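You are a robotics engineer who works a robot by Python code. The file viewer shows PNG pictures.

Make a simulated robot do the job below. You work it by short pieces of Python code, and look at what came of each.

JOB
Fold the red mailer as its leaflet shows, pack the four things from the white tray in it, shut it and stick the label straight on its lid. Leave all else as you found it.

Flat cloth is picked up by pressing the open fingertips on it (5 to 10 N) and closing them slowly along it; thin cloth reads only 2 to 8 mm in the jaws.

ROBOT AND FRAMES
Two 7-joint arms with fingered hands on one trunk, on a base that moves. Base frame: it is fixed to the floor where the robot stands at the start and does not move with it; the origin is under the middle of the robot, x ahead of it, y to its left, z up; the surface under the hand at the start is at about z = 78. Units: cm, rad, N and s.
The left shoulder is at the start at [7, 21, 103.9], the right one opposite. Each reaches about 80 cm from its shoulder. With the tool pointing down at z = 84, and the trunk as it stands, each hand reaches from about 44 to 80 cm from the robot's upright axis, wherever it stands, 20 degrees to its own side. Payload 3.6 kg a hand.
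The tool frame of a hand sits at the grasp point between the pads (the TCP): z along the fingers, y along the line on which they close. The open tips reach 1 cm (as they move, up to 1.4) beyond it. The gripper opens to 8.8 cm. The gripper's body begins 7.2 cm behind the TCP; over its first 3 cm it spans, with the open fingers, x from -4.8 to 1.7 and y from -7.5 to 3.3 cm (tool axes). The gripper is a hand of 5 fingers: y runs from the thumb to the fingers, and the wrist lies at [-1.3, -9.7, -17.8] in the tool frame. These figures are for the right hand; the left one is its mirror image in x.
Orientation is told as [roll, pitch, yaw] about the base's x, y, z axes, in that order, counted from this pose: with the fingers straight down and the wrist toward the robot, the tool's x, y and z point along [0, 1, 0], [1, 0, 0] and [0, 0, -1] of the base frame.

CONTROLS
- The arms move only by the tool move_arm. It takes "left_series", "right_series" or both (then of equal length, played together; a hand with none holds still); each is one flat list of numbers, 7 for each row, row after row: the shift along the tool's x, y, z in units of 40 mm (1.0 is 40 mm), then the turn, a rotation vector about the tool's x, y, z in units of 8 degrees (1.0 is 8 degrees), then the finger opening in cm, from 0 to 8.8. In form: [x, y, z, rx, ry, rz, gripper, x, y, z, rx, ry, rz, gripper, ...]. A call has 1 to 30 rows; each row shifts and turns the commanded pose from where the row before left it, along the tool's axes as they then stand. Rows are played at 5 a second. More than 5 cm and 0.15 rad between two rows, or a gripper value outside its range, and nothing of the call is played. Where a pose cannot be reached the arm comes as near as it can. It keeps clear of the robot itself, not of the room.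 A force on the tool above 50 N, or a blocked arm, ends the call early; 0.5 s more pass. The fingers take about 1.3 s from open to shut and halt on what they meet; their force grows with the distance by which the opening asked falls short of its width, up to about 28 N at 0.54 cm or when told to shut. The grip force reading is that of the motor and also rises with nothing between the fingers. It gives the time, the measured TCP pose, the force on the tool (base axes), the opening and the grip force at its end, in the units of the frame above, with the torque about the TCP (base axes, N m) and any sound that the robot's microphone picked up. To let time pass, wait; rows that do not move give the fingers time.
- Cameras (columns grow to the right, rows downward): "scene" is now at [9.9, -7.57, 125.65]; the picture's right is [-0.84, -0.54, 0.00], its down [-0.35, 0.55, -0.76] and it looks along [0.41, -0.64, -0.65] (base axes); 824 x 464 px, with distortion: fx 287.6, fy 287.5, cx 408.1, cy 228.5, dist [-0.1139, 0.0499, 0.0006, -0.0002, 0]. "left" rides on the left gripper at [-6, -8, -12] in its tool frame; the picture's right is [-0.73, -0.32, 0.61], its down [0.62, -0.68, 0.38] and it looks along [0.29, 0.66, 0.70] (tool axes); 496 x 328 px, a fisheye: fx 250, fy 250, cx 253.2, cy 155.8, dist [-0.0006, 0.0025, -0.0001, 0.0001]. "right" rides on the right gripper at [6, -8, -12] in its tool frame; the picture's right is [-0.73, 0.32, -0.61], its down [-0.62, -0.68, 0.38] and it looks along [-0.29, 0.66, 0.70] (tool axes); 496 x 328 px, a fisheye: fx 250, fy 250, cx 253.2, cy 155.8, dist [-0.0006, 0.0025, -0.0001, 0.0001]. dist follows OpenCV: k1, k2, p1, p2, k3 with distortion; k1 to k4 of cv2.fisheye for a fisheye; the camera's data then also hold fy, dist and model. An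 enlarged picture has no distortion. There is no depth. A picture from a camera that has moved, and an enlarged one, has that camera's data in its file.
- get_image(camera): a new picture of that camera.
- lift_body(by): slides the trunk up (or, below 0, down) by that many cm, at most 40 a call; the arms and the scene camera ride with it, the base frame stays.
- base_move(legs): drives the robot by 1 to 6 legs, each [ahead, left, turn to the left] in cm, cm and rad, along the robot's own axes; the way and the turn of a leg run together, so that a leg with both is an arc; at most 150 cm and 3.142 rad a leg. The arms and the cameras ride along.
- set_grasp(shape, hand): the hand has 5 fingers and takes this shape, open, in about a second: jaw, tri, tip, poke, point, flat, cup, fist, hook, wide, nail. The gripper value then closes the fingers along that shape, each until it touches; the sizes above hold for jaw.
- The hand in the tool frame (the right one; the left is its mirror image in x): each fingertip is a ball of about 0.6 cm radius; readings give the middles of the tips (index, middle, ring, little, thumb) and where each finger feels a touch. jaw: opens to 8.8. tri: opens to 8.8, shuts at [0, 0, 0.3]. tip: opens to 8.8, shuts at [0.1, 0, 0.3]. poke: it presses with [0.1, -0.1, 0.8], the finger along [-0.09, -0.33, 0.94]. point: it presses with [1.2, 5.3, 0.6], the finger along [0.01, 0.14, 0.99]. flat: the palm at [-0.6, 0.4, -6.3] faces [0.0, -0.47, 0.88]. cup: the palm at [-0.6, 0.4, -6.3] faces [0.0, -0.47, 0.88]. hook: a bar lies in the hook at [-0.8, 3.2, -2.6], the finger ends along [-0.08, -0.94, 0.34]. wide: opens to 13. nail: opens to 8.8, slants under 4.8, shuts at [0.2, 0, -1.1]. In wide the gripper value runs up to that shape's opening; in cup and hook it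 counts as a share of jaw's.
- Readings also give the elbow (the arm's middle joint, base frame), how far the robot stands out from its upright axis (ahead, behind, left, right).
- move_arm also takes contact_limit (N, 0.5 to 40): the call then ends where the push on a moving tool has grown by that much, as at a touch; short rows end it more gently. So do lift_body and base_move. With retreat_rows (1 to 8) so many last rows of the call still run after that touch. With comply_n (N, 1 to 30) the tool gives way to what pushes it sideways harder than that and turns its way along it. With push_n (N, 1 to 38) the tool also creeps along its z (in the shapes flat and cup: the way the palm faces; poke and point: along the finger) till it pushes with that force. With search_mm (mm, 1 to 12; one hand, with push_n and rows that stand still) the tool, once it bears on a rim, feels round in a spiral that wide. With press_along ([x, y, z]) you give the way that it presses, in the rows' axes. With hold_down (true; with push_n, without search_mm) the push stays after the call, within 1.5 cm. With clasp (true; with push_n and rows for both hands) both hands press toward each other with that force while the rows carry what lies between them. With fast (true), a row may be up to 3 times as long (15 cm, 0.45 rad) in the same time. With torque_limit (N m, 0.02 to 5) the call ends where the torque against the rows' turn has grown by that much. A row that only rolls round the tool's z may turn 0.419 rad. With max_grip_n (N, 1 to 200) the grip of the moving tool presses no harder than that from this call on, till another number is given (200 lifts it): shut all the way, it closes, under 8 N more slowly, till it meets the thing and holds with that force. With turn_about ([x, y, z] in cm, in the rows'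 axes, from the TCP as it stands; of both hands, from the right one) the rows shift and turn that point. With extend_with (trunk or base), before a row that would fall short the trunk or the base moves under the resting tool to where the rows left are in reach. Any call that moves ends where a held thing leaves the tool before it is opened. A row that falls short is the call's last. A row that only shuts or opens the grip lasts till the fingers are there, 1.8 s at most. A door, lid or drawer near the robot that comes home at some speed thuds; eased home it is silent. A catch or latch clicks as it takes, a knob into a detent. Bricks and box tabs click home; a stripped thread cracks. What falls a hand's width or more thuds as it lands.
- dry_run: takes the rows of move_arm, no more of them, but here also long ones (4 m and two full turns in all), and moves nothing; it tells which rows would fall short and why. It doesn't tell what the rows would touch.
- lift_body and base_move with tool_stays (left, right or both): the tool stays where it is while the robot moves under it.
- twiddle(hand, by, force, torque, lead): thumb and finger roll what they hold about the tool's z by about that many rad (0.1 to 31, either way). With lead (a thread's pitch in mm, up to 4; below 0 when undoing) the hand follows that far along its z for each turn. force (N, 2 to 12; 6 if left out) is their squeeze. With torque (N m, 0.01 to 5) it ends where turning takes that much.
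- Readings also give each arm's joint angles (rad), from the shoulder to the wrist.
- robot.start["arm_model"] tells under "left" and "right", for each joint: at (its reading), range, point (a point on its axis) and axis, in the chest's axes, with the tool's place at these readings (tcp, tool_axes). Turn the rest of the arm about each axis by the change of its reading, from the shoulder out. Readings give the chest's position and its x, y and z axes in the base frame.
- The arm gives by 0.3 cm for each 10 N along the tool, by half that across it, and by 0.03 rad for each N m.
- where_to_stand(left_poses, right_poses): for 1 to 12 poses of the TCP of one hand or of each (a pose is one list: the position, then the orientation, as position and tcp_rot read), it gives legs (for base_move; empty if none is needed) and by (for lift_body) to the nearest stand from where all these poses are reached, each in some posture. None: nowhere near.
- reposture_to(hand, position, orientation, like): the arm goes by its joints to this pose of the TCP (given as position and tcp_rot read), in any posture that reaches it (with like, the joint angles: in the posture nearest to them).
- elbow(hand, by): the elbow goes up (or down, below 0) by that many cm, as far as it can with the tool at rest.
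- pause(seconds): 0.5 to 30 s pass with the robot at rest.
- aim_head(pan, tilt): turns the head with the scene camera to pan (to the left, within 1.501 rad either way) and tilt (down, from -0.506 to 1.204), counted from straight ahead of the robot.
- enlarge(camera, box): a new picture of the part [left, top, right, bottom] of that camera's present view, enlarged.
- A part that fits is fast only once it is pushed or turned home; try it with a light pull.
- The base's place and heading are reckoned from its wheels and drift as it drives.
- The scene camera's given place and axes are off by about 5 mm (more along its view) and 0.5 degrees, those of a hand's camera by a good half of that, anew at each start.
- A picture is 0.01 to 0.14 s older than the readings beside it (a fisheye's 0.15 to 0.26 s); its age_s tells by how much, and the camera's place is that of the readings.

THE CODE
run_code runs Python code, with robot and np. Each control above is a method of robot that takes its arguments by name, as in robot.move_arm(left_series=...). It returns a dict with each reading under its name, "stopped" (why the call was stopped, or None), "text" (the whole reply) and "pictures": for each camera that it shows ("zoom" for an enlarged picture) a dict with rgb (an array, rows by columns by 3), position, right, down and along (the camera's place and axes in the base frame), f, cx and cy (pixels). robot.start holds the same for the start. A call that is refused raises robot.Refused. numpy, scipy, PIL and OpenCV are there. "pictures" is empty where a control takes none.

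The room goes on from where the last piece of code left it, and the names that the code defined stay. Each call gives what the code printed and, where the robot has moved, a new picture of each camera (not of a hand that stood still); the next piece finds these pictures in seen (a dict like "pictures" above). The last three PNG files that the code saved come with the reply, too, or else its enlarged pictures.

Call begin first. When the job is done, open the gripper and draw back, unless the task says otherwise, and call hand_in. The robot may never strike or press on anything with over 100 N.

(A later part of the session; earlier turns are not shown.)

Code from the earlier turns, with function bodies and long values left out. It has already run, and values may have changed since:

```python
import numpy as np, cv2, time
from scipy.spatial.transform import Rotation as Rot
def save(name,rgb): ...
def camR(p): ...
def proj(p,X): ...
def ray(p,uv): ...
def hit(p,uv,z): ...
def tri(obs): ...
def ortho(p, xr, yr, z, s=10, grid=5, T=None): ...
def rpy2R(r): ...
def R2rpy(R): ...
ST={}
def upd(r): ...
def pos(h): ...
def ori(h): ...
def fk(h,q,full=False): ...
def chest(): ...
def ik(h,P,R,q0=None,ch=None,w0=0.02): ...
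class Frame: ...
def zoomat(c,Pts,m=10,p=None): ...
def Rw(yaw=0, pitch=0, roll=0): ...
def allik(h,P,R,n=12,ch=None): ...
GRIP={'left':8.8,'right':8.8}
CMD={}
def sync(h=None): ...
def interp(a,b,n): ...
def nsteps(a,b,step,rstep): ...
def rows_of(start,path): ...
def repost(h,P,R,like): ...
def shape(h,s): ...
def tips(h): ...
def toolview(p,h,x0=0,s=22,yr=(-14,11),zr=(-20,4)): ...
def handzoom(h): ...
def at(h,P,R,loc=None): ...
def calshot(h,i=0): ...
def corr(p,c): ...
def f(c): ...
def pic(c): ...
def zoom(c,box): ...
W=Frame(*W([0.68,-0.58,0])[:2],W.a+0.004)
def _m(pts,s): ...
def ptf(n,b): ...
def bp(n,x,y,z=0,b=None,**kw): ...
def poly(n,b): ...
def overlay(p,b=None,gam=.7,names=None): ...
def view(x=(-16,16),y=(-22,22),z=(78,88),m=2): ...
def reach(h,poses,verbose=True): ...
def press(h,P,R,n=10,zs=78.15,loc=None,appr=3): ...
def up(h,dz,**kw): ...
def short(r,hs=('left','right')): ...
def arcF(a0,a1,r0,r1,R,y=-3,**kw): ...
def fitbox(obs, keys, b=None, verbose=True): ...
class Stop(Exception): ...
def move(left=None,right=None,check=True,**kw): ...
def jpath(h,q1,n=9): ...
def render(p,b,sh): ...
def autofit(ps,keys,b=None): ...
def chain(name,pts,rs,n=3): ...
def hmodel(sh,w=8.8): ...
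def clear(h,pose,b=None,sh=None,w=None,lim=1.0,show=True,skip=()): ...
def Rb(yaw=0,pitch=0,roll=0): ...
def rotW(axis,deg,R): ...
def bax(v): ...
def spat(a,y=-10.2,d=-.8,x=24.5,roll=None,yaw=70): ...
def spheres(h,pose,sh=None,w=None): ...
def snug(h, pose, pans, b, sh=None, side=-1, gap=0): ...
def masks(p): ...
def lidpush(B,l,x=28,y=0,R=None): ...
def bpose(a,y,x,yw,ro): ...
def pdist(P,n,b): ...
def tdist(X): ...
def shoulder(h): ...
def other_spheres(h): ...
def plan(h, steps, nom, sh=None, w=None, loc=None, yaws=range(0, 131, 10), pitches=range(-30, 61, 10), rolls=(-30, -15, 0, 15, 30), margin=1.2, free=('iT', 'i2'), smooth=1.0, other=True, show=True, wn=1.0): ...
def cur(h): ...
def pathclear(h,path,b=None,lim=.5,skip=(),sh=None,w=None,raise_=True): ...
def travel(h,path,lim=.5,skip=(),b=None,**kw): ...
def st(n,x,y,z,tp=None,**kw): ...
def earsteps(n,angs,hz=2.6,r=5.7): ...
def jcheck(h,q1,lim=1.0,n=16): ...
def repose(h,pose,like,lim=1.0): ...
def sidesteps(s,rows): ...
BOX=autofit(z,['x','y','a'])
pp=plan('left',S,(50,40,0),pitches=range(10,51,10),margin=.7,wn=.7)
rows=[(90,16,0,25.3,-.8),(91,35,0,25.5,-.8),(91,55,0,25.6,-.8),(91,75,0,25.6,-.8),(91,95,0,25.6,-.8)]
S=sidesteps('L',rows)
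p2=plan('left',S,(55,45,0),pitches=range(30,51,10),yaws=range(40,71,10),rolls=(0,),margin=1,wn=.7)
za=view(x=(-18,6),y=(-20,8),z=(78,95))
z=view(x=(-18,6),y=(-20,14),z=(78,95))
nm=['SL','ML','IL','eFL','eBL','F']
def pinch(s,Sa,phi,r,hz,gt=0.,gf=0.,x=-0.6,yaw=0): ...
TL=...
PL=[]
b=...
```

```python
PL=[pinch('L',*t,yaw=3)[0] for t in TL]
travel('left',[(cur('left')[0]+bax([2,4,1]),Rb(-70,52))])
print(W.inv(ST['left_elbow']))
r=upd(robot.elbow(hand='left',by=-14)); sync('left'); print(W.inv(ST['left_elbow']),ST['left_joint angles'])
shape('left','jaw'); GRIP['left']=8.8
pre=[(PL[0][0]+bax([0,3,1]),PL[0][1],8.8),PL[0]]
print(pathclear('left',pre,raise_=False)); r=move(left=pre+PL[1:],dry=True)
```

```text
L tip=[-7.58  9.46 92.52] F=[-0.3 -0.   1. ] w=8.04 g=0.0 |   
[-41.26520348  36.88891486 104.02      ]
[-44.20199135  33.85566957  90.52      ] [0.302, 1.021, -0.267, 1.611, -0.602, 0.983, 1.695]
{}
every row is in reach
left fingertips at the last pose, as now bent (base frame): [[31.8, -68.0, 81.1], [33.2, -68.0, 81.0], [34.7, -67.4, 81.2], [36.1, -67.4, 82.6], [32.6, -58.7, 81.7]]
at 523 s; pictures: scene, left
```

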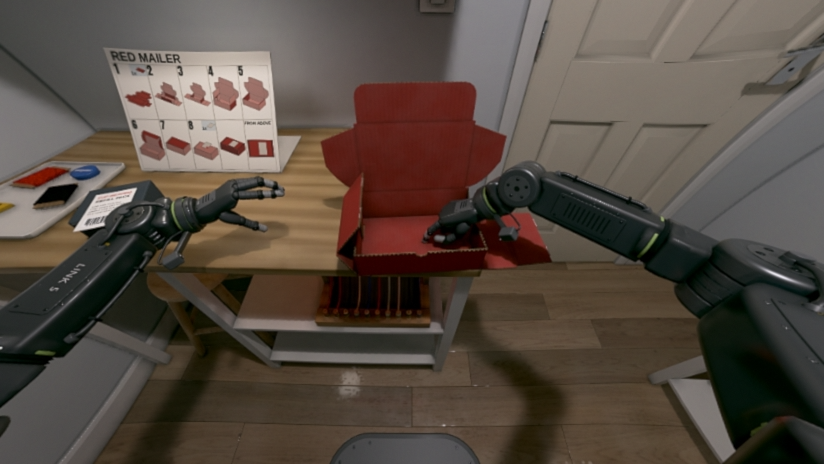

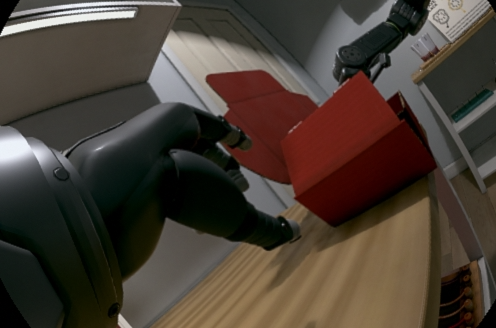

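```python
_rows_of=rows_of
def rows_of(start,path):
    o=_rows_of(start,path); g=o[6::7]; last=g[-1]
    for i in range(len(g)-2,-1,-1):      # steps of at least 0.32 cm, counted back from the end
        if abs(g[i]-last)>=.32: last=g[i]
        g[i]=last
    o[6::7]=g; return o
move(left=pre,contact_limit=4); sync('left')
move(left=PL[1:5],step=1,contact_limit=10); short(upd(robot.pause(seconds=.5)))
z=view(x=(-18,6),y=(-20,8),z=(78,92)); save('a.png',overlay(z,dict(BOX,SL=90,ML=45,IL=45),names=nm)); print(ST['left_joint angles'],ST['left_fingertips'])
```

```text
L tip=[-8.31 -2.41 91.11] F=[ 0.1 -0.2  0. ] w=7.98 g=0.0 |   
L tip=[-8.1  -8.6  86.68] F=[-0.1  1.2  2.1] w=6.20 g=0.9 T=[[-0.49, 3.28, 0.78], [0.86, 3.69, 1.06], None, None, None] |   
L tip=[-8.16 -8.94 86.78] F=[0.1 0.8 1.3] w=6.76 g=0.1 T=[[-0.42, 3.66, 0.77], [0.71, 3.94, 0.92], None, None, None] | R tip=[ -6.74 -16.82  78.64] F=[-0.  -1.1 13.3] w=8.06 g=0.1 T=[[1.34, 5.62, 0.32], None, None, None, None] |   
[0.822, 0.775, -0.85, 1.682, -1.119, 0.942, 2.108] [[-0.51, 3.98, 0.33], [0.86, 4.02, 0.3], [2.32, 3.98, 0.0], [3.58, 4.15, -1.23], [-0.03, -3.99, 0.31]]
at 533 s; pictures: scene, right, left, a.png
```

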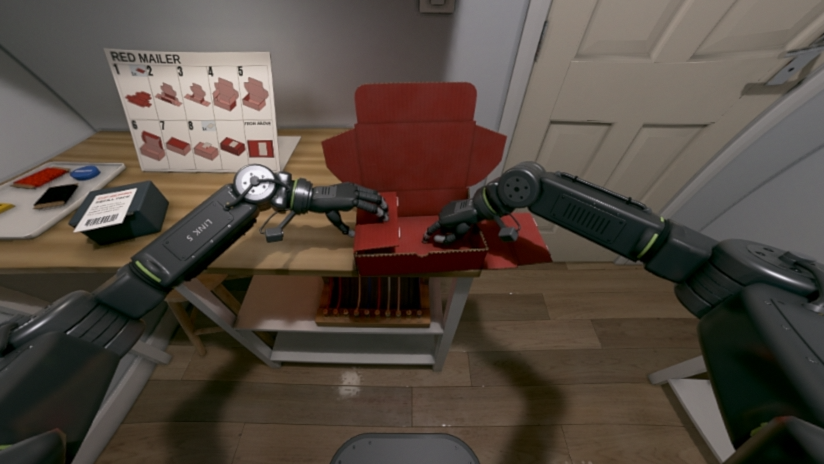

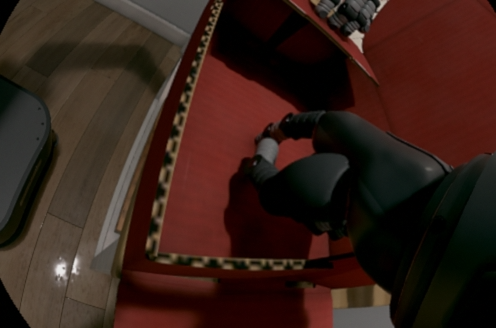

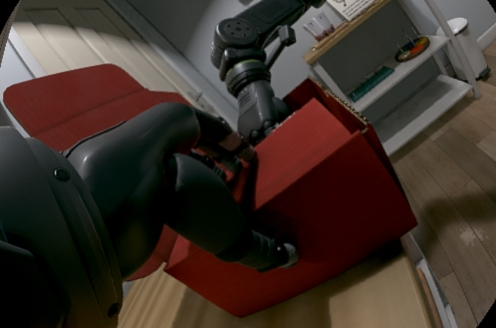

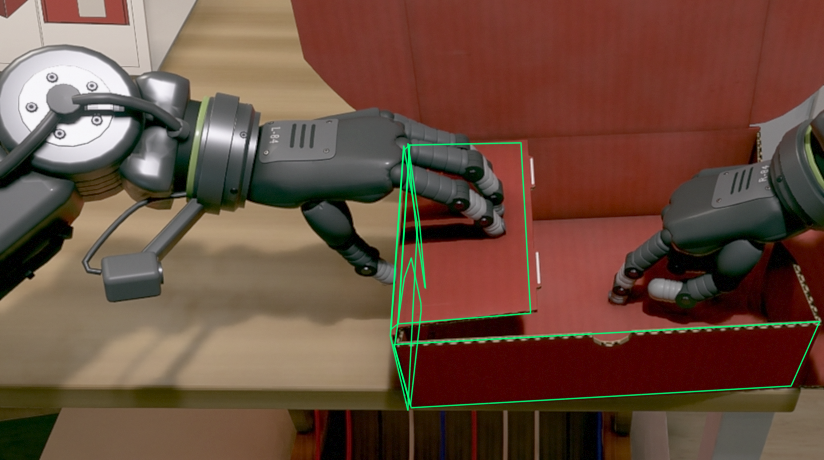

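```python
move(left=PL[5:8],step=.6,rstep=.07,contact_limit=14); short(upd(robot.pause(seconds=.5)))
z=view(x=(-18,6),y=(-20,8),z=(78,92)); save('a.png',overlay(z,dict(BOX,SL=90,ML=74,IL=74),names=nm)); print(ST['left_joint angles'],ST['left_fingertips'])
```

```text
L tip=[-8.32 -7.15 81.95] F=[-1.1 -0.8  1.2] w=3.74 g=5.6 T=[[-0.56, 2.12, 0.58], [1.04, 2.37, 0.59], None, None, [-0.12, -1.52, 0.14]] |   
L tip=[-8.21 -6.88 82.02] F=[-1.   0.4  1.7] w=3.31 g=3.9 T=[[-0.56, 1.92, 0.42], [0.93, 2.03, 0.63], None, None, [-0.04, -1.45, 0.27]] | R tip=[ -6.66 -16.73  78.69] F=[ 0.4 -3.1 14.4] w=0.02 g=0.0 T=[[1.32, 5.55, 0.45], None, None, None, None] |   
[1.127, 0.709, -1.14, 1.695, -1.529, 1.173, 2.532] [[-0.44, 2.29, 0.32], [0.98, 2.45, 0.34], [2.3, 2.6, -0.03], [3.54, 2.16, -1.01], [0.01, -1.89, 0.2]]
at 536 s; pictures: scene, right, left, a.png
```

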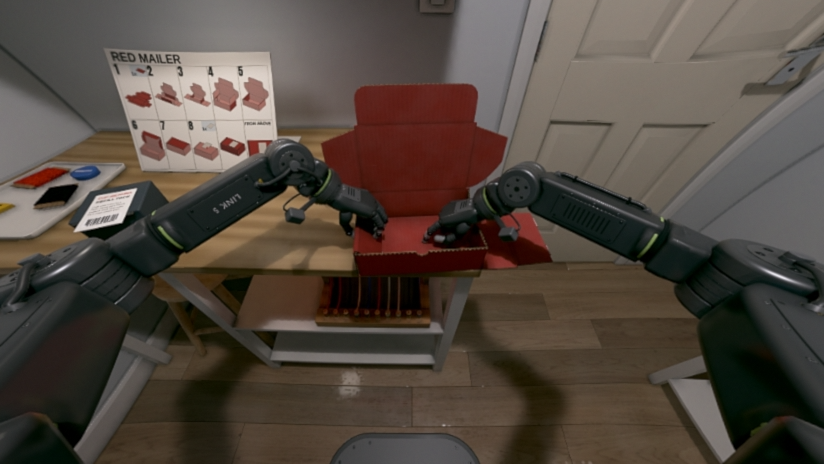

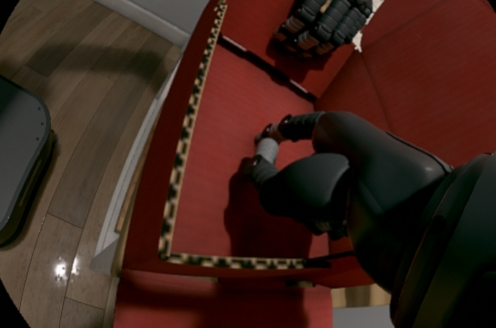

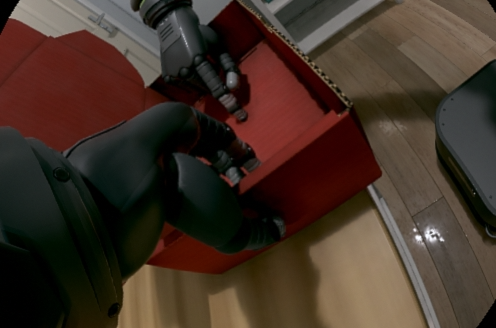

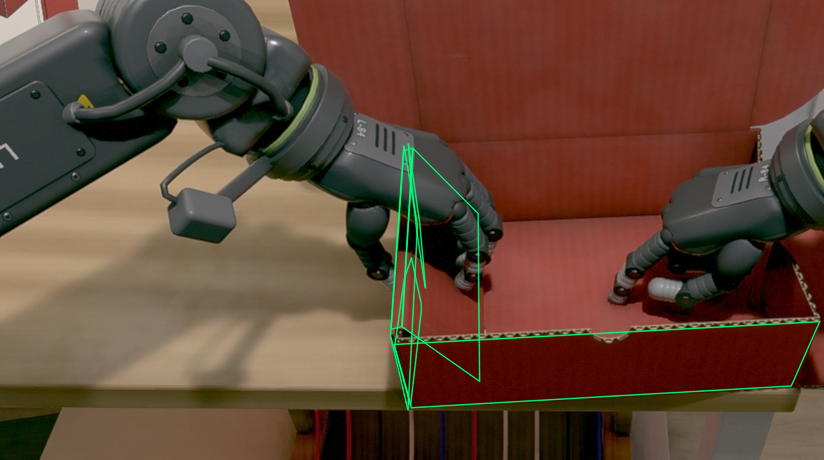

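```python
r=move(left=PL[8:9],step=.3,rstep=.05,hold=2,contact_limit=14)
r=move(left=PL[9:],step=.3,rstep=.05,hold=3,contact_limit=14); print([l for l in r['text'].split('\n') if not l.startswith(('left_','right_','chest','head','stands','robot x','trunk'))])
short(upd(robot.pause(seconds=.5)))
zr=zoom('right',[190,0,370,130]); save('b.png',overlay(zr,names=[]))
```

```text
L tip=[-8.4  -5.92 81.61] F=[-0.  -1.1  5.2] w=2.41 g=6.0 T=[[-0.53, 1.3, 0.45], [0.83, 1.51, 0.42], [2.34, 1.41, 0.28], None, [0.01, -0.95, 0.12]] |   
L tip=[-8.65 -5.42 81.62] F=[ 0.1 -7.2  8.2] w=1.88 g=28.2 T=[[-0.5, 1.41, 0.39], [1.19, 1.61, 0.68], [2.34, 1.38, 0.12], [3.57, 1.08, -0.9], [-0.02, -0.76, 0.09]] |   
['clock: 539.4', "left joints allow a turn about the tool's z of: [1.047, -0.349]"]
L tip=[-8.65 -5.42 81.62] F=[ 0.3 -7.   8.1] w=1.88 g=27.9 T=[[-0.45, 1.42, 0.46], [1.19, 1.61, 0.78], [2.43, 1.44, 0.09], [3.61, 1.05, -0.9], [0.03, -0.7, 0.1]] | R tip=[ -6.65 -16.65  78.67] F=[ 1.5  0.8 12.7] w=8.06 g=0.0 T=[[1.38, 5.81, 0.24], None, None, None, None] |
at 540 s; pictures: scene, right, left, b.png
```

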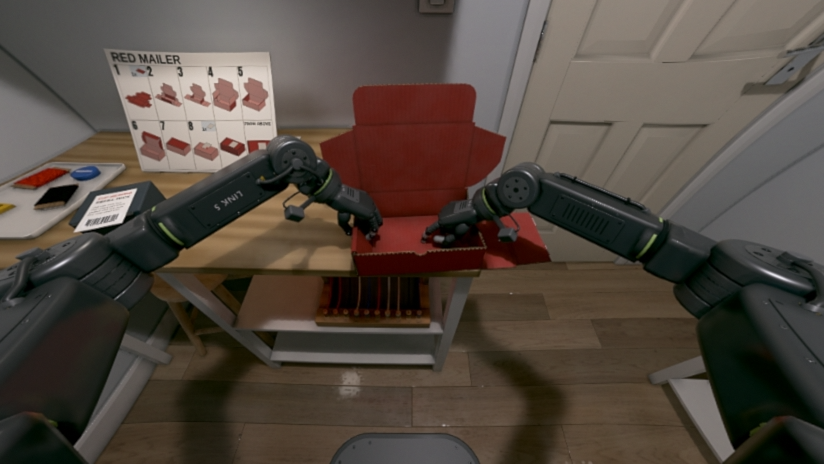

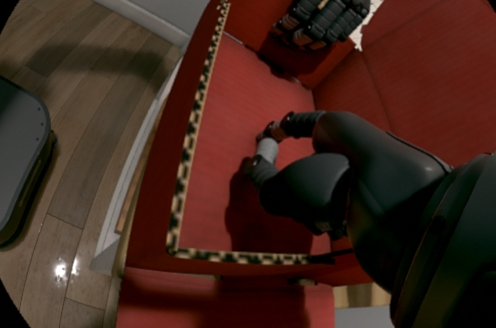

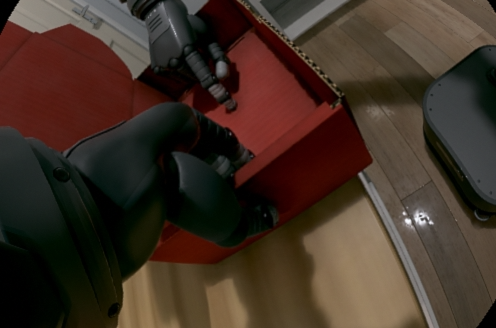

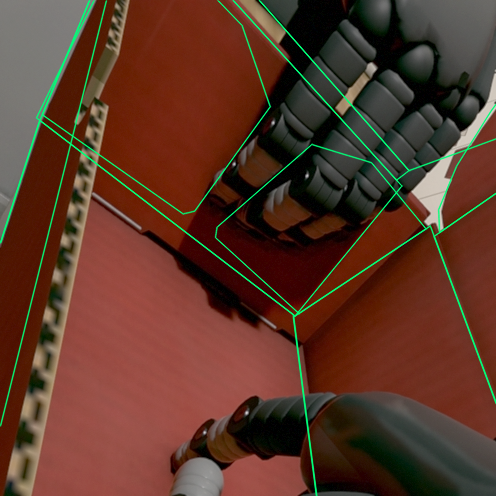

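```python
zr=zoom('right',[215,20,325,100]); a=(255*(zr['rgb']/255.)**.6).astype(np.uint8)
zl=zoom('left',[230,80,390,240]); c=(255*(zl['rgb']/255.)**.6).astype(np.uint8)
z=view(x=(-16,2),y=(-9,1),z=(78,86)); 
save('a.png',np.hstack([a,c])); save('b.png',(255*(z['rgb']/255.)**.6).astype(np.uint8))
```

```text
at 540 s; pictures: a.png, b.png
```

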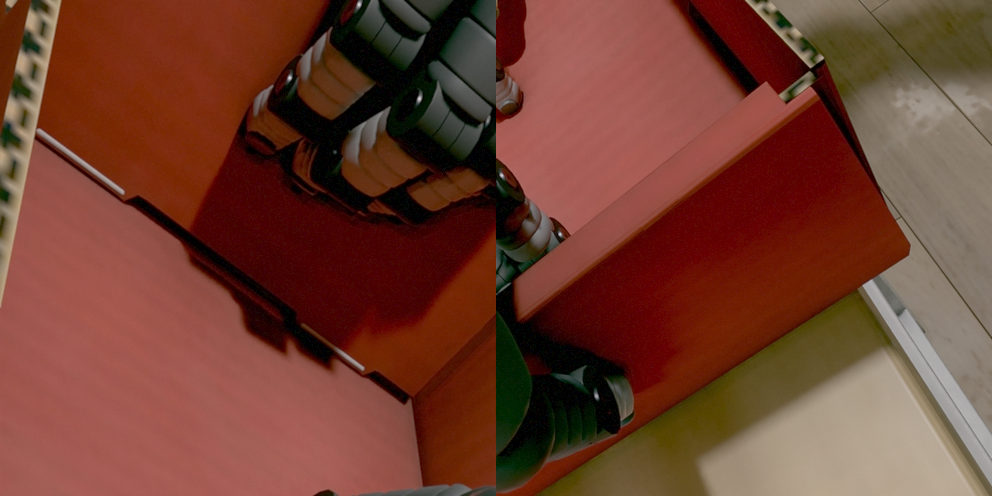

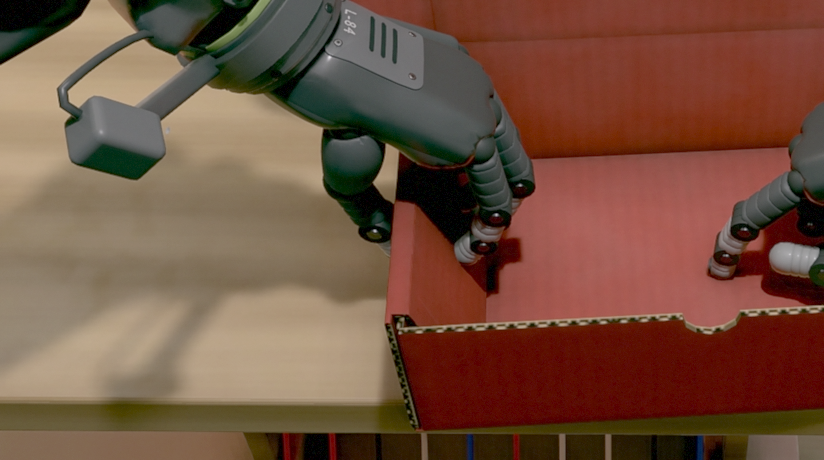

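```python
def extra(r): print([l for l in r['text'].split('\n') if not l.startswith(('left','right','chest','head','stands','robot x','trunk','clock'))])
z=view(x=(-16,12),y=(-40,14),z=(78,108)); BOX=autofit(z,['x','y','a','lid'],dict(BOX,SL=90,ML=82,IL=82,F=88,B=87,eFL=90,eBL=90))
p,b=pinch('L',90,166,4.3,3.5,yaw=0); 
r=move(left=[(p[0],p[1],3.2)],step=.3,hold=2)
p2,b=pinch('L',90,169,5.8,1.9,yaw=0); clear('left',p2,b,'jaw',3.0,lim=.5); print(p2[0],p2[2])
r=move(left=[(p2[0],p2[1],3.2)],step=.3,contact_limit=6)
r=move(left=[(None,None,0)],hold=5); extra(r)
```

```text
fit {'x': -6.51, 'y': -14.83, 'a': 4.7, 'lid': -0.41} 5022
L tip=[-8.3  -6.12 81.96] F=[ 0.3 -1.1  0.3] w=3.64 g=0.0 T=[None, None, [2.37, 2.03, 0.21], None, None] |   
   [('SL', {'palm': 0.2, 'tT': 0.4}), ('ML', {'palm': -0.0}), ('IL', {'palm': -0.0, 'mT': 0.4, 'iT': 0.5})]
[-8.02820064 -3.68633222 80.12845608] 2.13
L tip=[-8.42 -6.   80.35] F=[ 0.2 -2.7  3. ] w=3.21 g=0.0 T=[[-0.5, 1.88, 0.47], [0.9, 1.8, 0.36], [2.3, 1.81, 0.11], None, None] |   
L tip=[-8.48 -5.13 80.37] F=[-0.1  4.6  0.1] w=1.90 g=27.9 T=[[-0.49, 1.43, 0.31], [0.88, 1.43, 0.25], [2.27, 1.5, 0.01], [3.61, 1.3, -1.01], [-0.02, -0.42, 0.18]] |   
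[]
at 546 s; pictures: scene, right, left, 598_zoom.png
```

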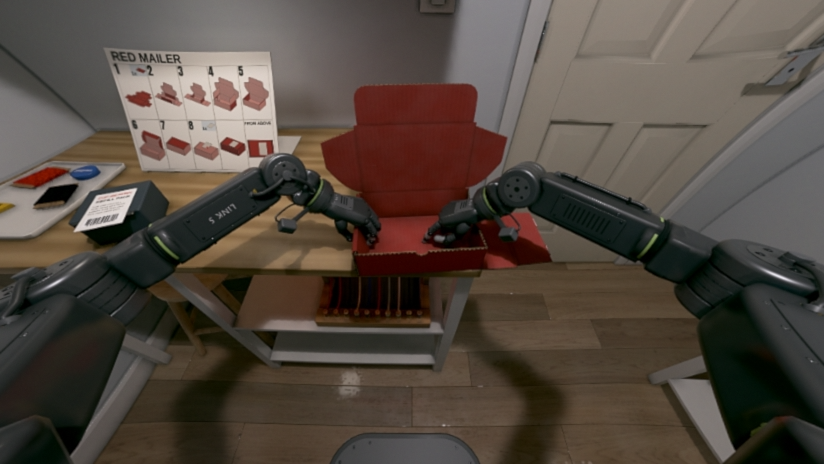

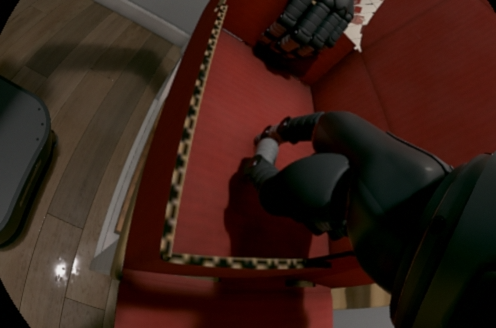

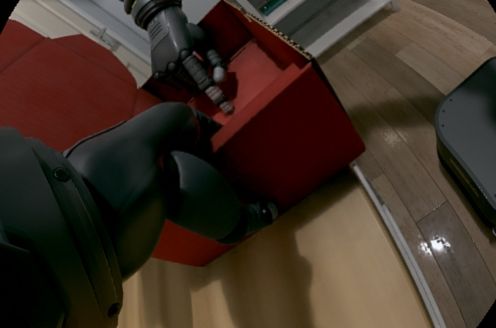

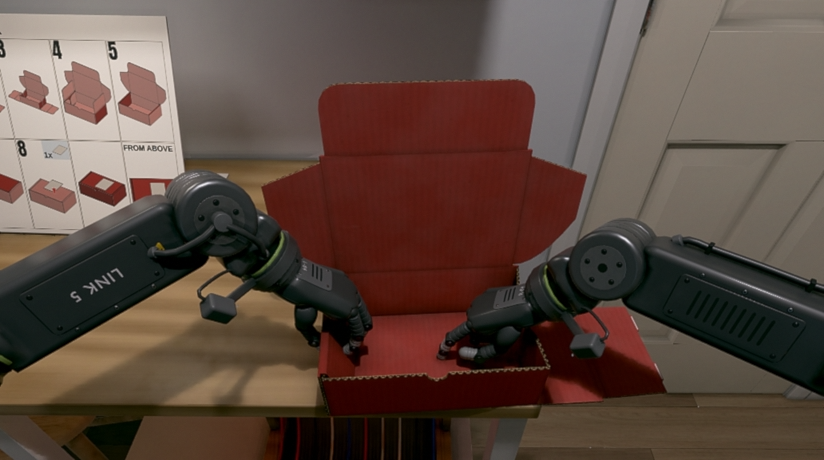

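```python
P0,R0_=cur('left')
for ang,dy,dz in[(4,.15,.1),(8,.3,.2),(12,.4,.25)]:
    r=move(left=[(P0+bax([0,dy,dz]),rotW(bax([-1,0,0]),ang,R0_),0)],step=.2,rstep=.03,hold=2,contact_limit=20); extra(r); print(np.round(ST['left_ft_torque'],2),np.round(W.R.T@CMD['left'][1],2)[:,1])
    if ST['left_width']<1.25: break
zr=zoom('right',[215,20,325,100]); save('a.png',(255*(zr['rgb']/255.)**.6).astype(np.uint8))
```

```text
L tip=[-8.65 -4.54 80.25] F=[1.2 3.6 0.4] w=1.37 g=27.9 T=[[-0.44, 0.91, 0.08], [0.91, 0.87, 0.09], [2.31, 0.95, -0.11], [3.99, 1.63, -5.31], [0.0, -0.03, 0.06]] |   
[]
[ 0.39  0.   -0.28] [ 0.08 -0.99  0.15]
L tip=[-8.69 -4.56 80.41] F=[-2.4 -0.2 -5.4] w=1.09 g=28.6 T=[[-0.5, 0.76, 0.19], [0.89, 0.75, 0.04], [2.23, 0.76, -0.07], [4.12, 1.71, -5.21], [0.05, -0.13, 0.22]] |   
[]
[ 0.76 -0.03 -0.51] [ 0.08 -0.97  0.22]
at 549 s; pictures: scene, right, left, a.png
```

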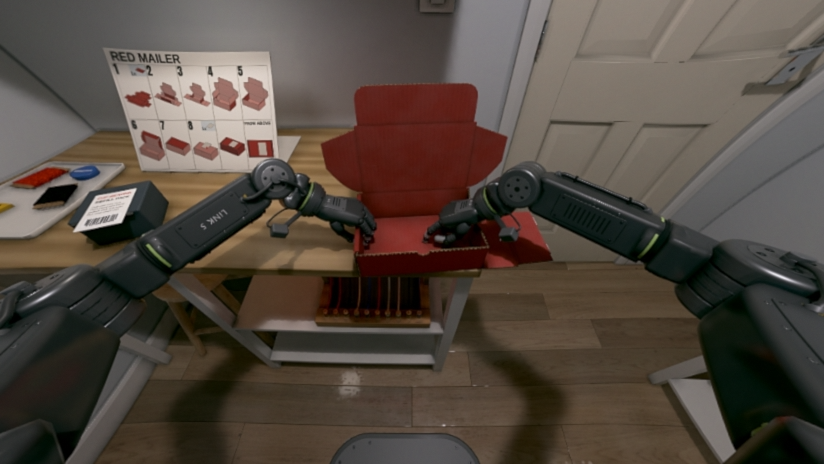

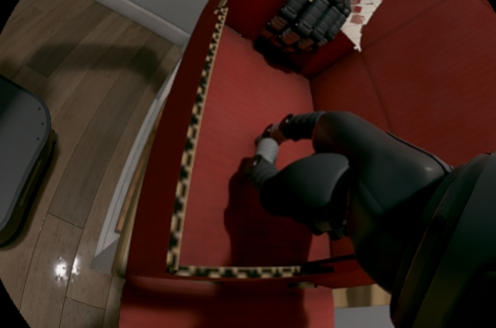

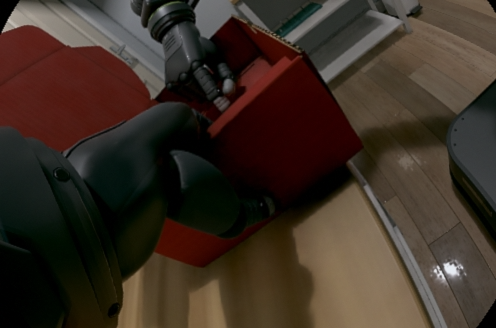

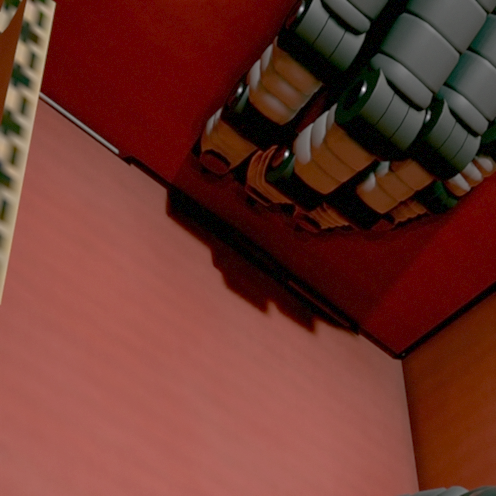

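```python
r=move(left=[(P0+bax([0,.35,0]),rotW(bax([-1,0,0]),1,R0_),0)],step=.2,rstep=.03,hold=3,contact_limit=20); print(r['text'])
zr=zoom('right',[215,20,325,100]); save('a.png',(255*(zr['rgb']/255.)**.6).astype(np.uint8))
```

```text
L tip=[-8.64 -4.49 80.06] F=[-0.5  0.5  0.9] w=1.07 g=27.8 T=[[-0.51, 0.82, 0.1], [0.82, 0.89, 0.06], [2.38, 0.91, -0.1], [3.53, 0.94, -1.06], [0.06, -0.03, 0.16]] |   
clock: 551.6
left_position: [32.35, -62.87, 80.26]
left_tcp_rot: [0.006, -0.095, -1.657]
left_ft_force: [-0.4, 0.6, 0.9]
left_mean force: [-2.11, 0.92, 0.07]
left_ft_torque: [0.02, 0.01, -0.19]
left_width: 1.07
left_finger_force: 27.8
left_shape: jaw
left_fingertips: [[-0.51, 1.18, 0.31], [0.86, 1.22, 0.17], [2.31, 1.27, 0.05], [3.56, 1.27, -1.11], [-0.1, -0.38, 0.06]]
left_touch: [[-0.51, 0.82, 0.1], [0.82, 0.89, 0.06], [2.38, 0.91, -0.1], [3.53, 0.94, -1.06], [0.06, -0.03, 0.16]]
left_joint angles: [1.045, 0.749, -1.101, 1.667, -1.443, 1.127, 2.358]
left_elbow: [15.58, -29.33, 94.77]
right_position: [30.6, -81.85, 78.53]
right_tcp_rot: [0.0, -0.026, 1.129]
right_ft_force: [-0.2, -2.9, 13.9]
right_mean force: [0.87, -2.48, 13.1]
right_still pressing with: 14
right_ft_torque: [0.79, -0.14, -0.04]
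right_width: 8.06
right_finger_force: 0.0
right_shape: point
right_fingertips: [[1.23, 5.23, 0.1], [-0.78, -0.61, -4.9], [-2.06, -0.83, -5.24], [-3.17, -0.97, -5.61], [1.52, 2.68, -2.23]]
right_touch: [[1.3, 5.68, 0.48], -, -, -, -]
right_joint angles: [1.19, 0.773, -1.349, 1.695, 1.595, -0.944, -0.492]
right_elbow: [3.78, -108.88, 97.51]
left joints allow a turn about the tool's z of: [1.222, -0.349]
trunk travel left (down, up): [-59.2, 34.8]
robot x, y, heading: [-18.69, -64.59, -0.151]
stands out: [57.2, 26.7, 47.6, 47.6]
chest position: [-18.66, -64.5, 105.67]
chest axes: [[0.9879, -0.155, -0.0014], [0.155, 0.9879, 0.0002], [0.0013, -0.0005, 1.0]]
head pan, tilt: [0.002, 0.85]
at 552 s; pictures: scene, left, a.png
```

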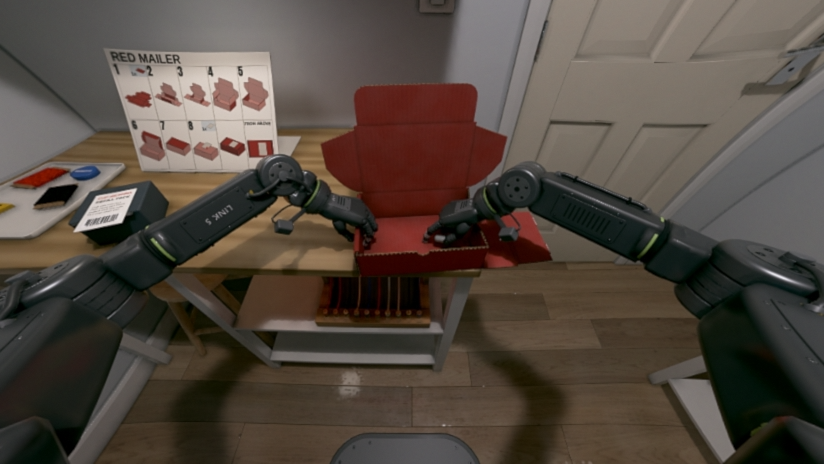

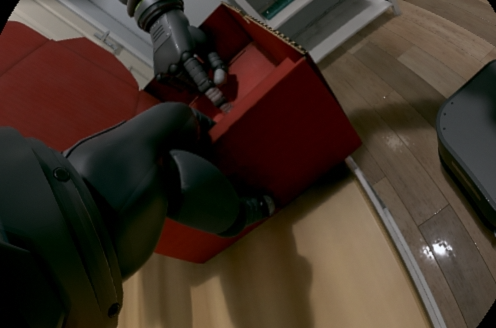

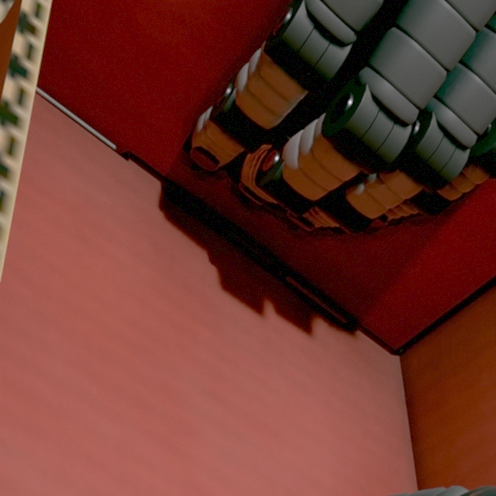

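```python
r=move(left=[(cur('left')[0]+bax([0,-.3,.1]),None,3.0)],hold=4); extra(r)
zr=zoom('right',[225,25,315,95]); a=(255*(zr['rgb']/255.)**.6).astype(np.uint8)
z=view(x=(-16,2),y=(-9,1),z=(78,86)); c=(255*(z['rgb']/255.)**.6).astype(np.uint8)
save('a.png',np.hstack([a[:460],c]))
```

```text
L tip=[-8.57 -5.71 80.25] F=[-1.1 -0.2 -0.3] w=2.77 g=0.1 |   ['heard: click, click']
['heard: click, click']
at 554 s; pictures: scene, right, left, a.png
```

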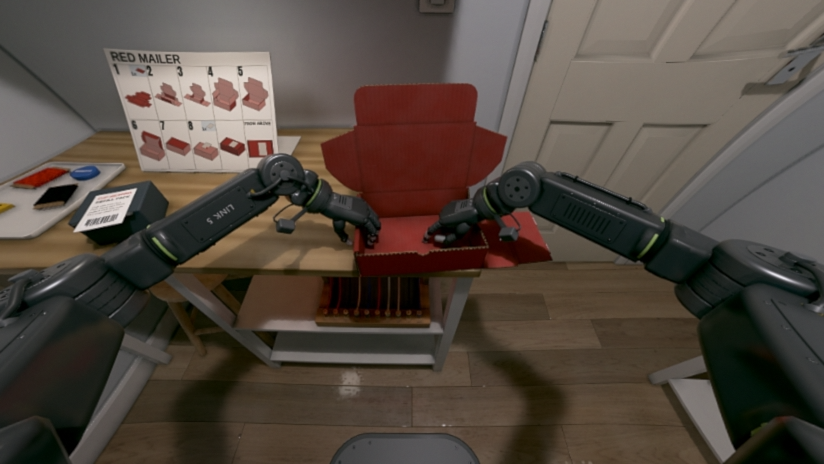

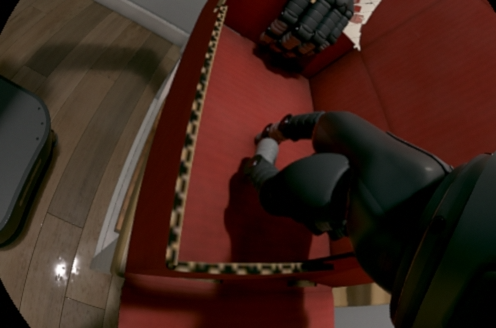

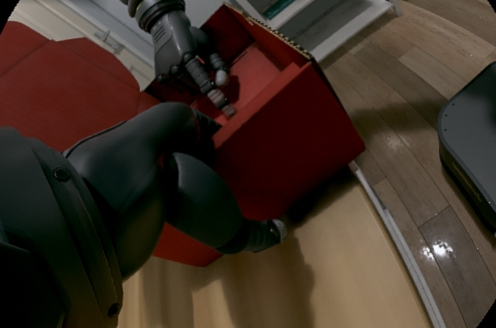

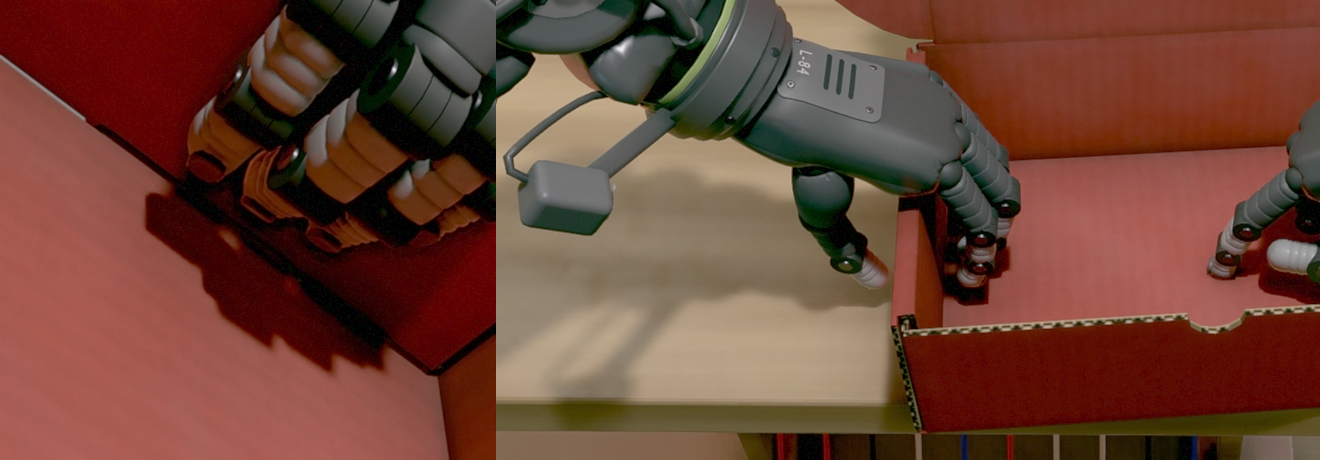

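```python
BOX.update(SL=90,ML=90,IL=90,eFL=90,eBL=90,F=88,B=87)
move(left=[(None,None,4.5)],hold=2,quiet=True); up('left',9,contact_limit=5); 
move(left=[(cur('left')[0]+bax([0,8,3]),Rb(-70,5))]); shape('left','point'); GRIP['left']=8.8
up('right',1.5,quiet=True); sync()
travel('right',[(cur('right')[0]+bax([0,-1,9]),None),at('right',bp('base',-1,-21,15),Rb(65,15))],lim=-0.4)
z=view(x=(-16,12),y=(-44,6),z=(78,108)); BOX=autofit(z,['x','y','a','B','lid'])
hp=plan('left',[(bp('base',-0.5,2.5,.75),BOX,('base',))],(65,5,0),pitches=range(0,21,5))
z=view(x=(-18,4),y=(-32,0),z=(78,88)); save('a.png',overlay(z,names=['base','F','B','eFR','eBR','IL']))
print(ST['left_joint angles'],ST['right_joint angles'])
```

```text
L tip=[-8.49 -6.37 89.02] F=[0.1 0.4 0. ] w=4.31 g=0.0 |   
L tip=[-8.19  1.79 92.18] F=[-0.3 -0.6 -1.2] w=4.31 g=0.0 |   
OFF right 0.73 0.029
R tip=[ -5.92 -35.61  93.05] F=[0.6 0.1 0.1] w=0.01 g=0.1 |   
fit {'x': -6.51, 'y': -15.2, 'a': 5.1, 'B': 82.53, 'lid': 5.47} 2430
[((70, 0, -15), 1.4, 'palm')]
[1.293, 1.038, -1.091, 1.885, -1.388, 1.145, 2.779] [1.216, 1.204, -1.065, 1.6, 2.154, -1.154, -0.958]
at 566 s; pictures: scene, right, left, a.png
```

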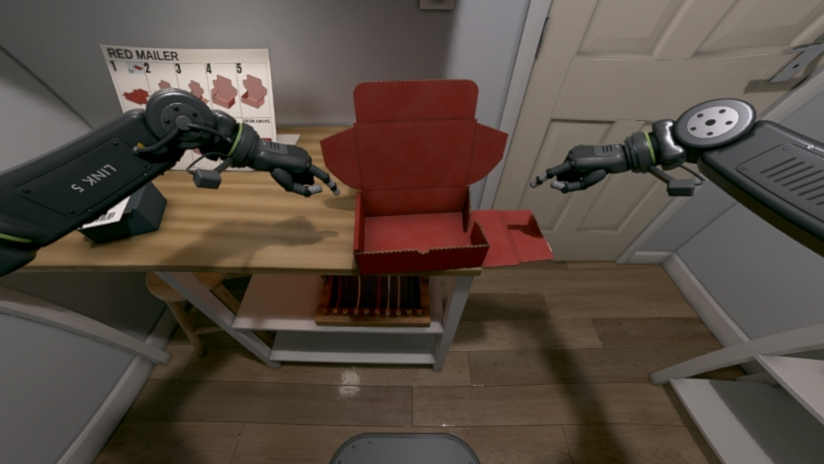

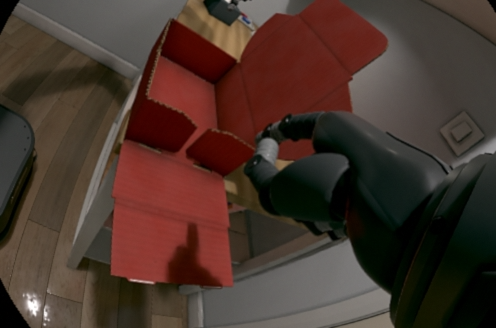

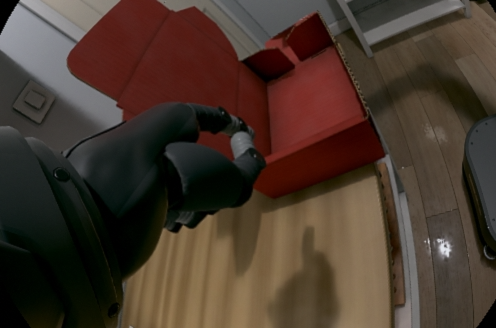

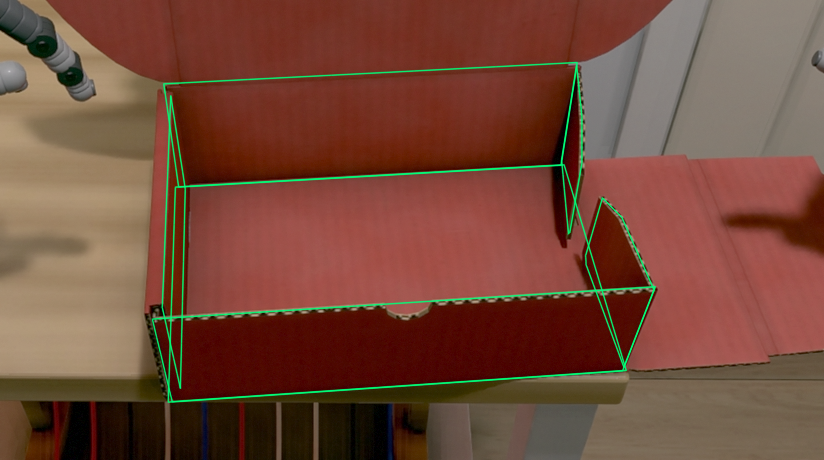

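```python
BOX.update(B=85,lid=3)
hp=plan('left',[(bp('base',-0.5,2.,.75),BOX,('base',))],(70,0,0),pitches=range(-5,21,5),rolls=(-10,0,10),yaws=range(50,91,5),margin=1.0)
RLh=hp[0][1]
travel('left',[(hp[0][0]+[0,0,12],RLh),(hp[0][0]+[0,0,3],RLh)]); sync('left')
press('left',bp('base',-0.5,2)[:2],RLh,15,zs=78.1)
S=[st('eBR',12.6,-17.8,2.2),st('eBR',12.6,-17.8,.8),st('eBR',12.6,-17.8,.8,eBR=88)]
pp=plan('right',S,(70,0,0),margin=.8)
print(pathclear('right',[(pp[0][0]+[0,0,6],pp[0][1]),pp[0]],raise_=False))
```

```text
[((70, -5, 0), 1.5, 'palm')]
L tip=[ -7.27 -13.57  81.79] F=[-0.5 -0.4 -0.1] w=8.06 g=0.1 |   
L tip=[ -7.26 -13.15  78.65] F=[-1.  -0.2  0.6] w=8.06 g=0.0 T=[[-1.25, 5.29, 0.5], None, None, None, None] |  STOP:stopped in row 4 (left hand): the force on the tool changed by as much as was asked; the c 
pressed left [ -7.26 -13.15  78.65] [ -7.21 -13.34  78.77] [-0.8  4.3 15. ]
[((60, -10, -15), 0.8, 'tT'), ((60, -10, -15), 0.9, 'i1'), ((60, -10, -15), 0.9, 'tT')]
{}
at 572 s; pictures: scene, left
```

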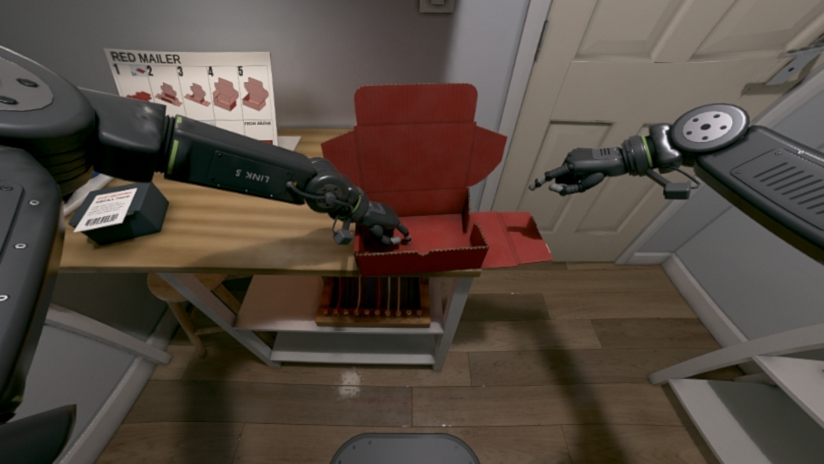

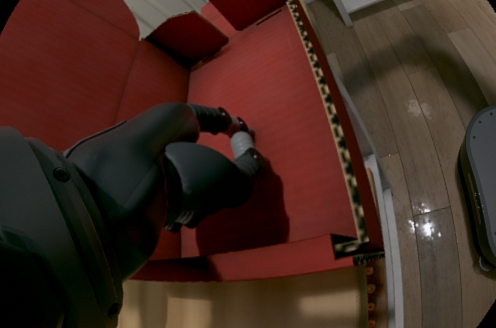

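```python
travel('right',[(pp[0][0]+[0,0,6],pp[0][1]),pp[0]]); sync('right')
move(right=pp[1:],step=.6,contact_limit=3)
move(right=[pp[0],(pp[0][0]+[0,0,7],pp[0][1])],quiet=True)
BOX.update(eBR=94)
travel('right',[at('right',bp('base',-1,-24,12),Rb(62,25))])
z=view(x=(-18,4),y=(-32,0),z=(78,88)); save('a.png',overlay(z,names=['base','F','B','eFR','eBR']))
rows=[(0,0,-1,31,-2.5),(0,0,-1,26,-2.2),(0,0,-1,26,-.8),(10,4,-1,26,-.8),(22,8,-1,25.8,-.8),(35,10,-1,25.5,-.8),(50,12,-1,25.3,-.8),(65,12,-1,25.3,-.8),(78,14,0,25.3,-.8),(88,16,0,25.3,-.8)]
S=sidesteps('R',rows); pp=plan('right',S,(55,45,0),pitches=range(10,71,10),yaws=range(40,71,10),margin=.7,wn=.7)
for o in reach('right',pp,False)[::2]: print(o)
pre=[(pp[0][0]+[0,0,9],pp[0][1]),pp[0]]
print(pathclear('right',pre,raise_=False)); r=move(right=pre+pp[1:],dry=True)
```

```text
R tip=[ -3.06 -23.26  83.52] F=[0.2 0.4 0.7] w=0.01 g=0.1 |   
R tip=[ -3.47 -26.21  83.33] F=[ 0.5  0.4 -0.1] w=0.01 g=0.0 |   
R tip=[ -5.5  -39.3   89.73] F=[ 0.7  0.5 -0.5] w=0.01 g=0.0 |   
[((40, 60, 0), 4.6, 'i1'), ((40, 60, 0), 0.8, 'i0'), ((40, 70, 0), 0.2, 'i1'), ((50, 70, 0), 0.6, 'i1'), ((50, 60, 0), 0.7, 'i1'), ((50, 50, 0), 0.8, 'i1'), ((50, 50, 0), 1.2, 'i1'), ((50, 50, 0), 1.6, 'i1'), ((50, 50, 0), 1.8, 'i1'), ((50, 50, 0), 2.0, 'i1')]
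(0.0, [0.25, 0.79, -0.33, 0.92, 2.84, -1.16, -2.1])
(0.0, [0.18, 0.65, -0.22, 1.03, 2.84, -1.16, -2.16])
(0.0, [0.21, 0.85, -0.27, 1.28, 2.72, -1.05, -1.86])
(0.0, [0.19, 1.05, -0.31, 1.66, 2.59, -0.73, -1.56])
(0.0, [0.32, 1.05, -0.46, 1.82, 2.48, -0.53, -1.41])
{}
every row is in reach
right fingertips at the last pose, as now bent (base frame): [[31.2, -86.7, 91.2], [27.4, -93.5, 89.8], [28.1, -94.7, 89.8], [28.5, -95.7, 90.0], [28.6, -89.0, 90.5]]
at 581 s; pictures: scene, right, a.png
```

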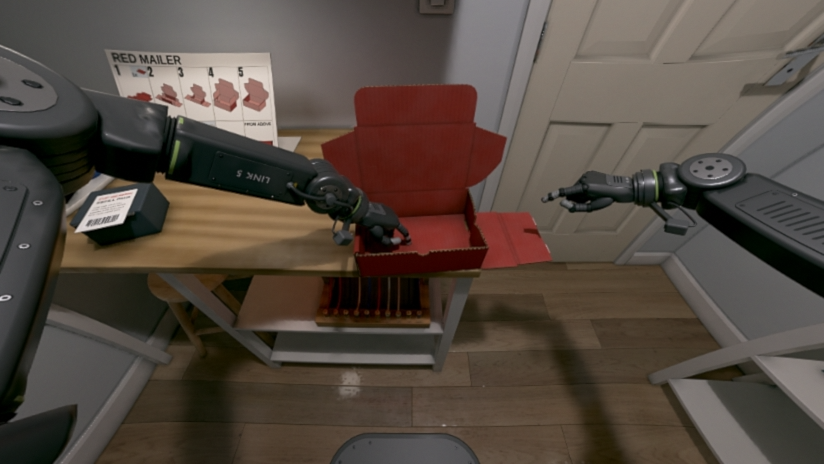

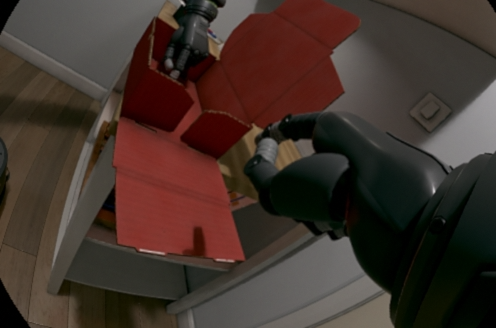

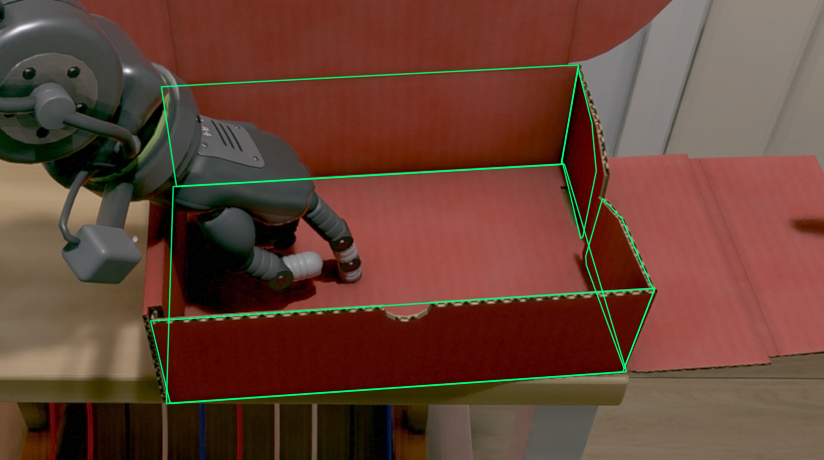

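```python
BOX.update(eBR=90)
move(right=pre,contact_limit=4); sync('right')
r=move(right=pp[1:],step=1.2,contact_limit=7); short(upd(robot.pause(seconds=.5)))
z=view(x=(-18,6),y=(-36,-10),z=(78,95)); save('a.png',overlay(z,dict(BOX,SR=88,MR=8,IR=8),names=['SR','MR','IR','eFR','eBR','F'])); print(ST['right_joint angles'])
```

```text
R tip=[ -4.91 -46.07  75.4 ] F=[-0.6 -0.3 -0.3] w=0.01 g=0.0 |   
R tip=[ -5.28 -26.81  91.24] F=[ 0.1 -1.2 -0.8] w=8.03 g=0.0 T=[[1.45, 5.82, 0.36], None, None, None, None] |   
L tip=[ -6.95 -13.5   78.8 ] F=[-1.1  1.8 15.4] w=0.00 g=0.0 T=[[-1.32, 5.69, 0.38], None, None, None, None] | R tip=[ -5.28 -26.8   91.26] F=[ 0.3 -0.9  1.3] w=0.01 g=0.0 T=[[1.43, 5.78, 0.39], None, None, None, None] |   
[0.26, 0.918, -0.328, 1.878, 2.143, -0.553, -1.145]
at 602 s; pictures: scene, right, left, a.png
```

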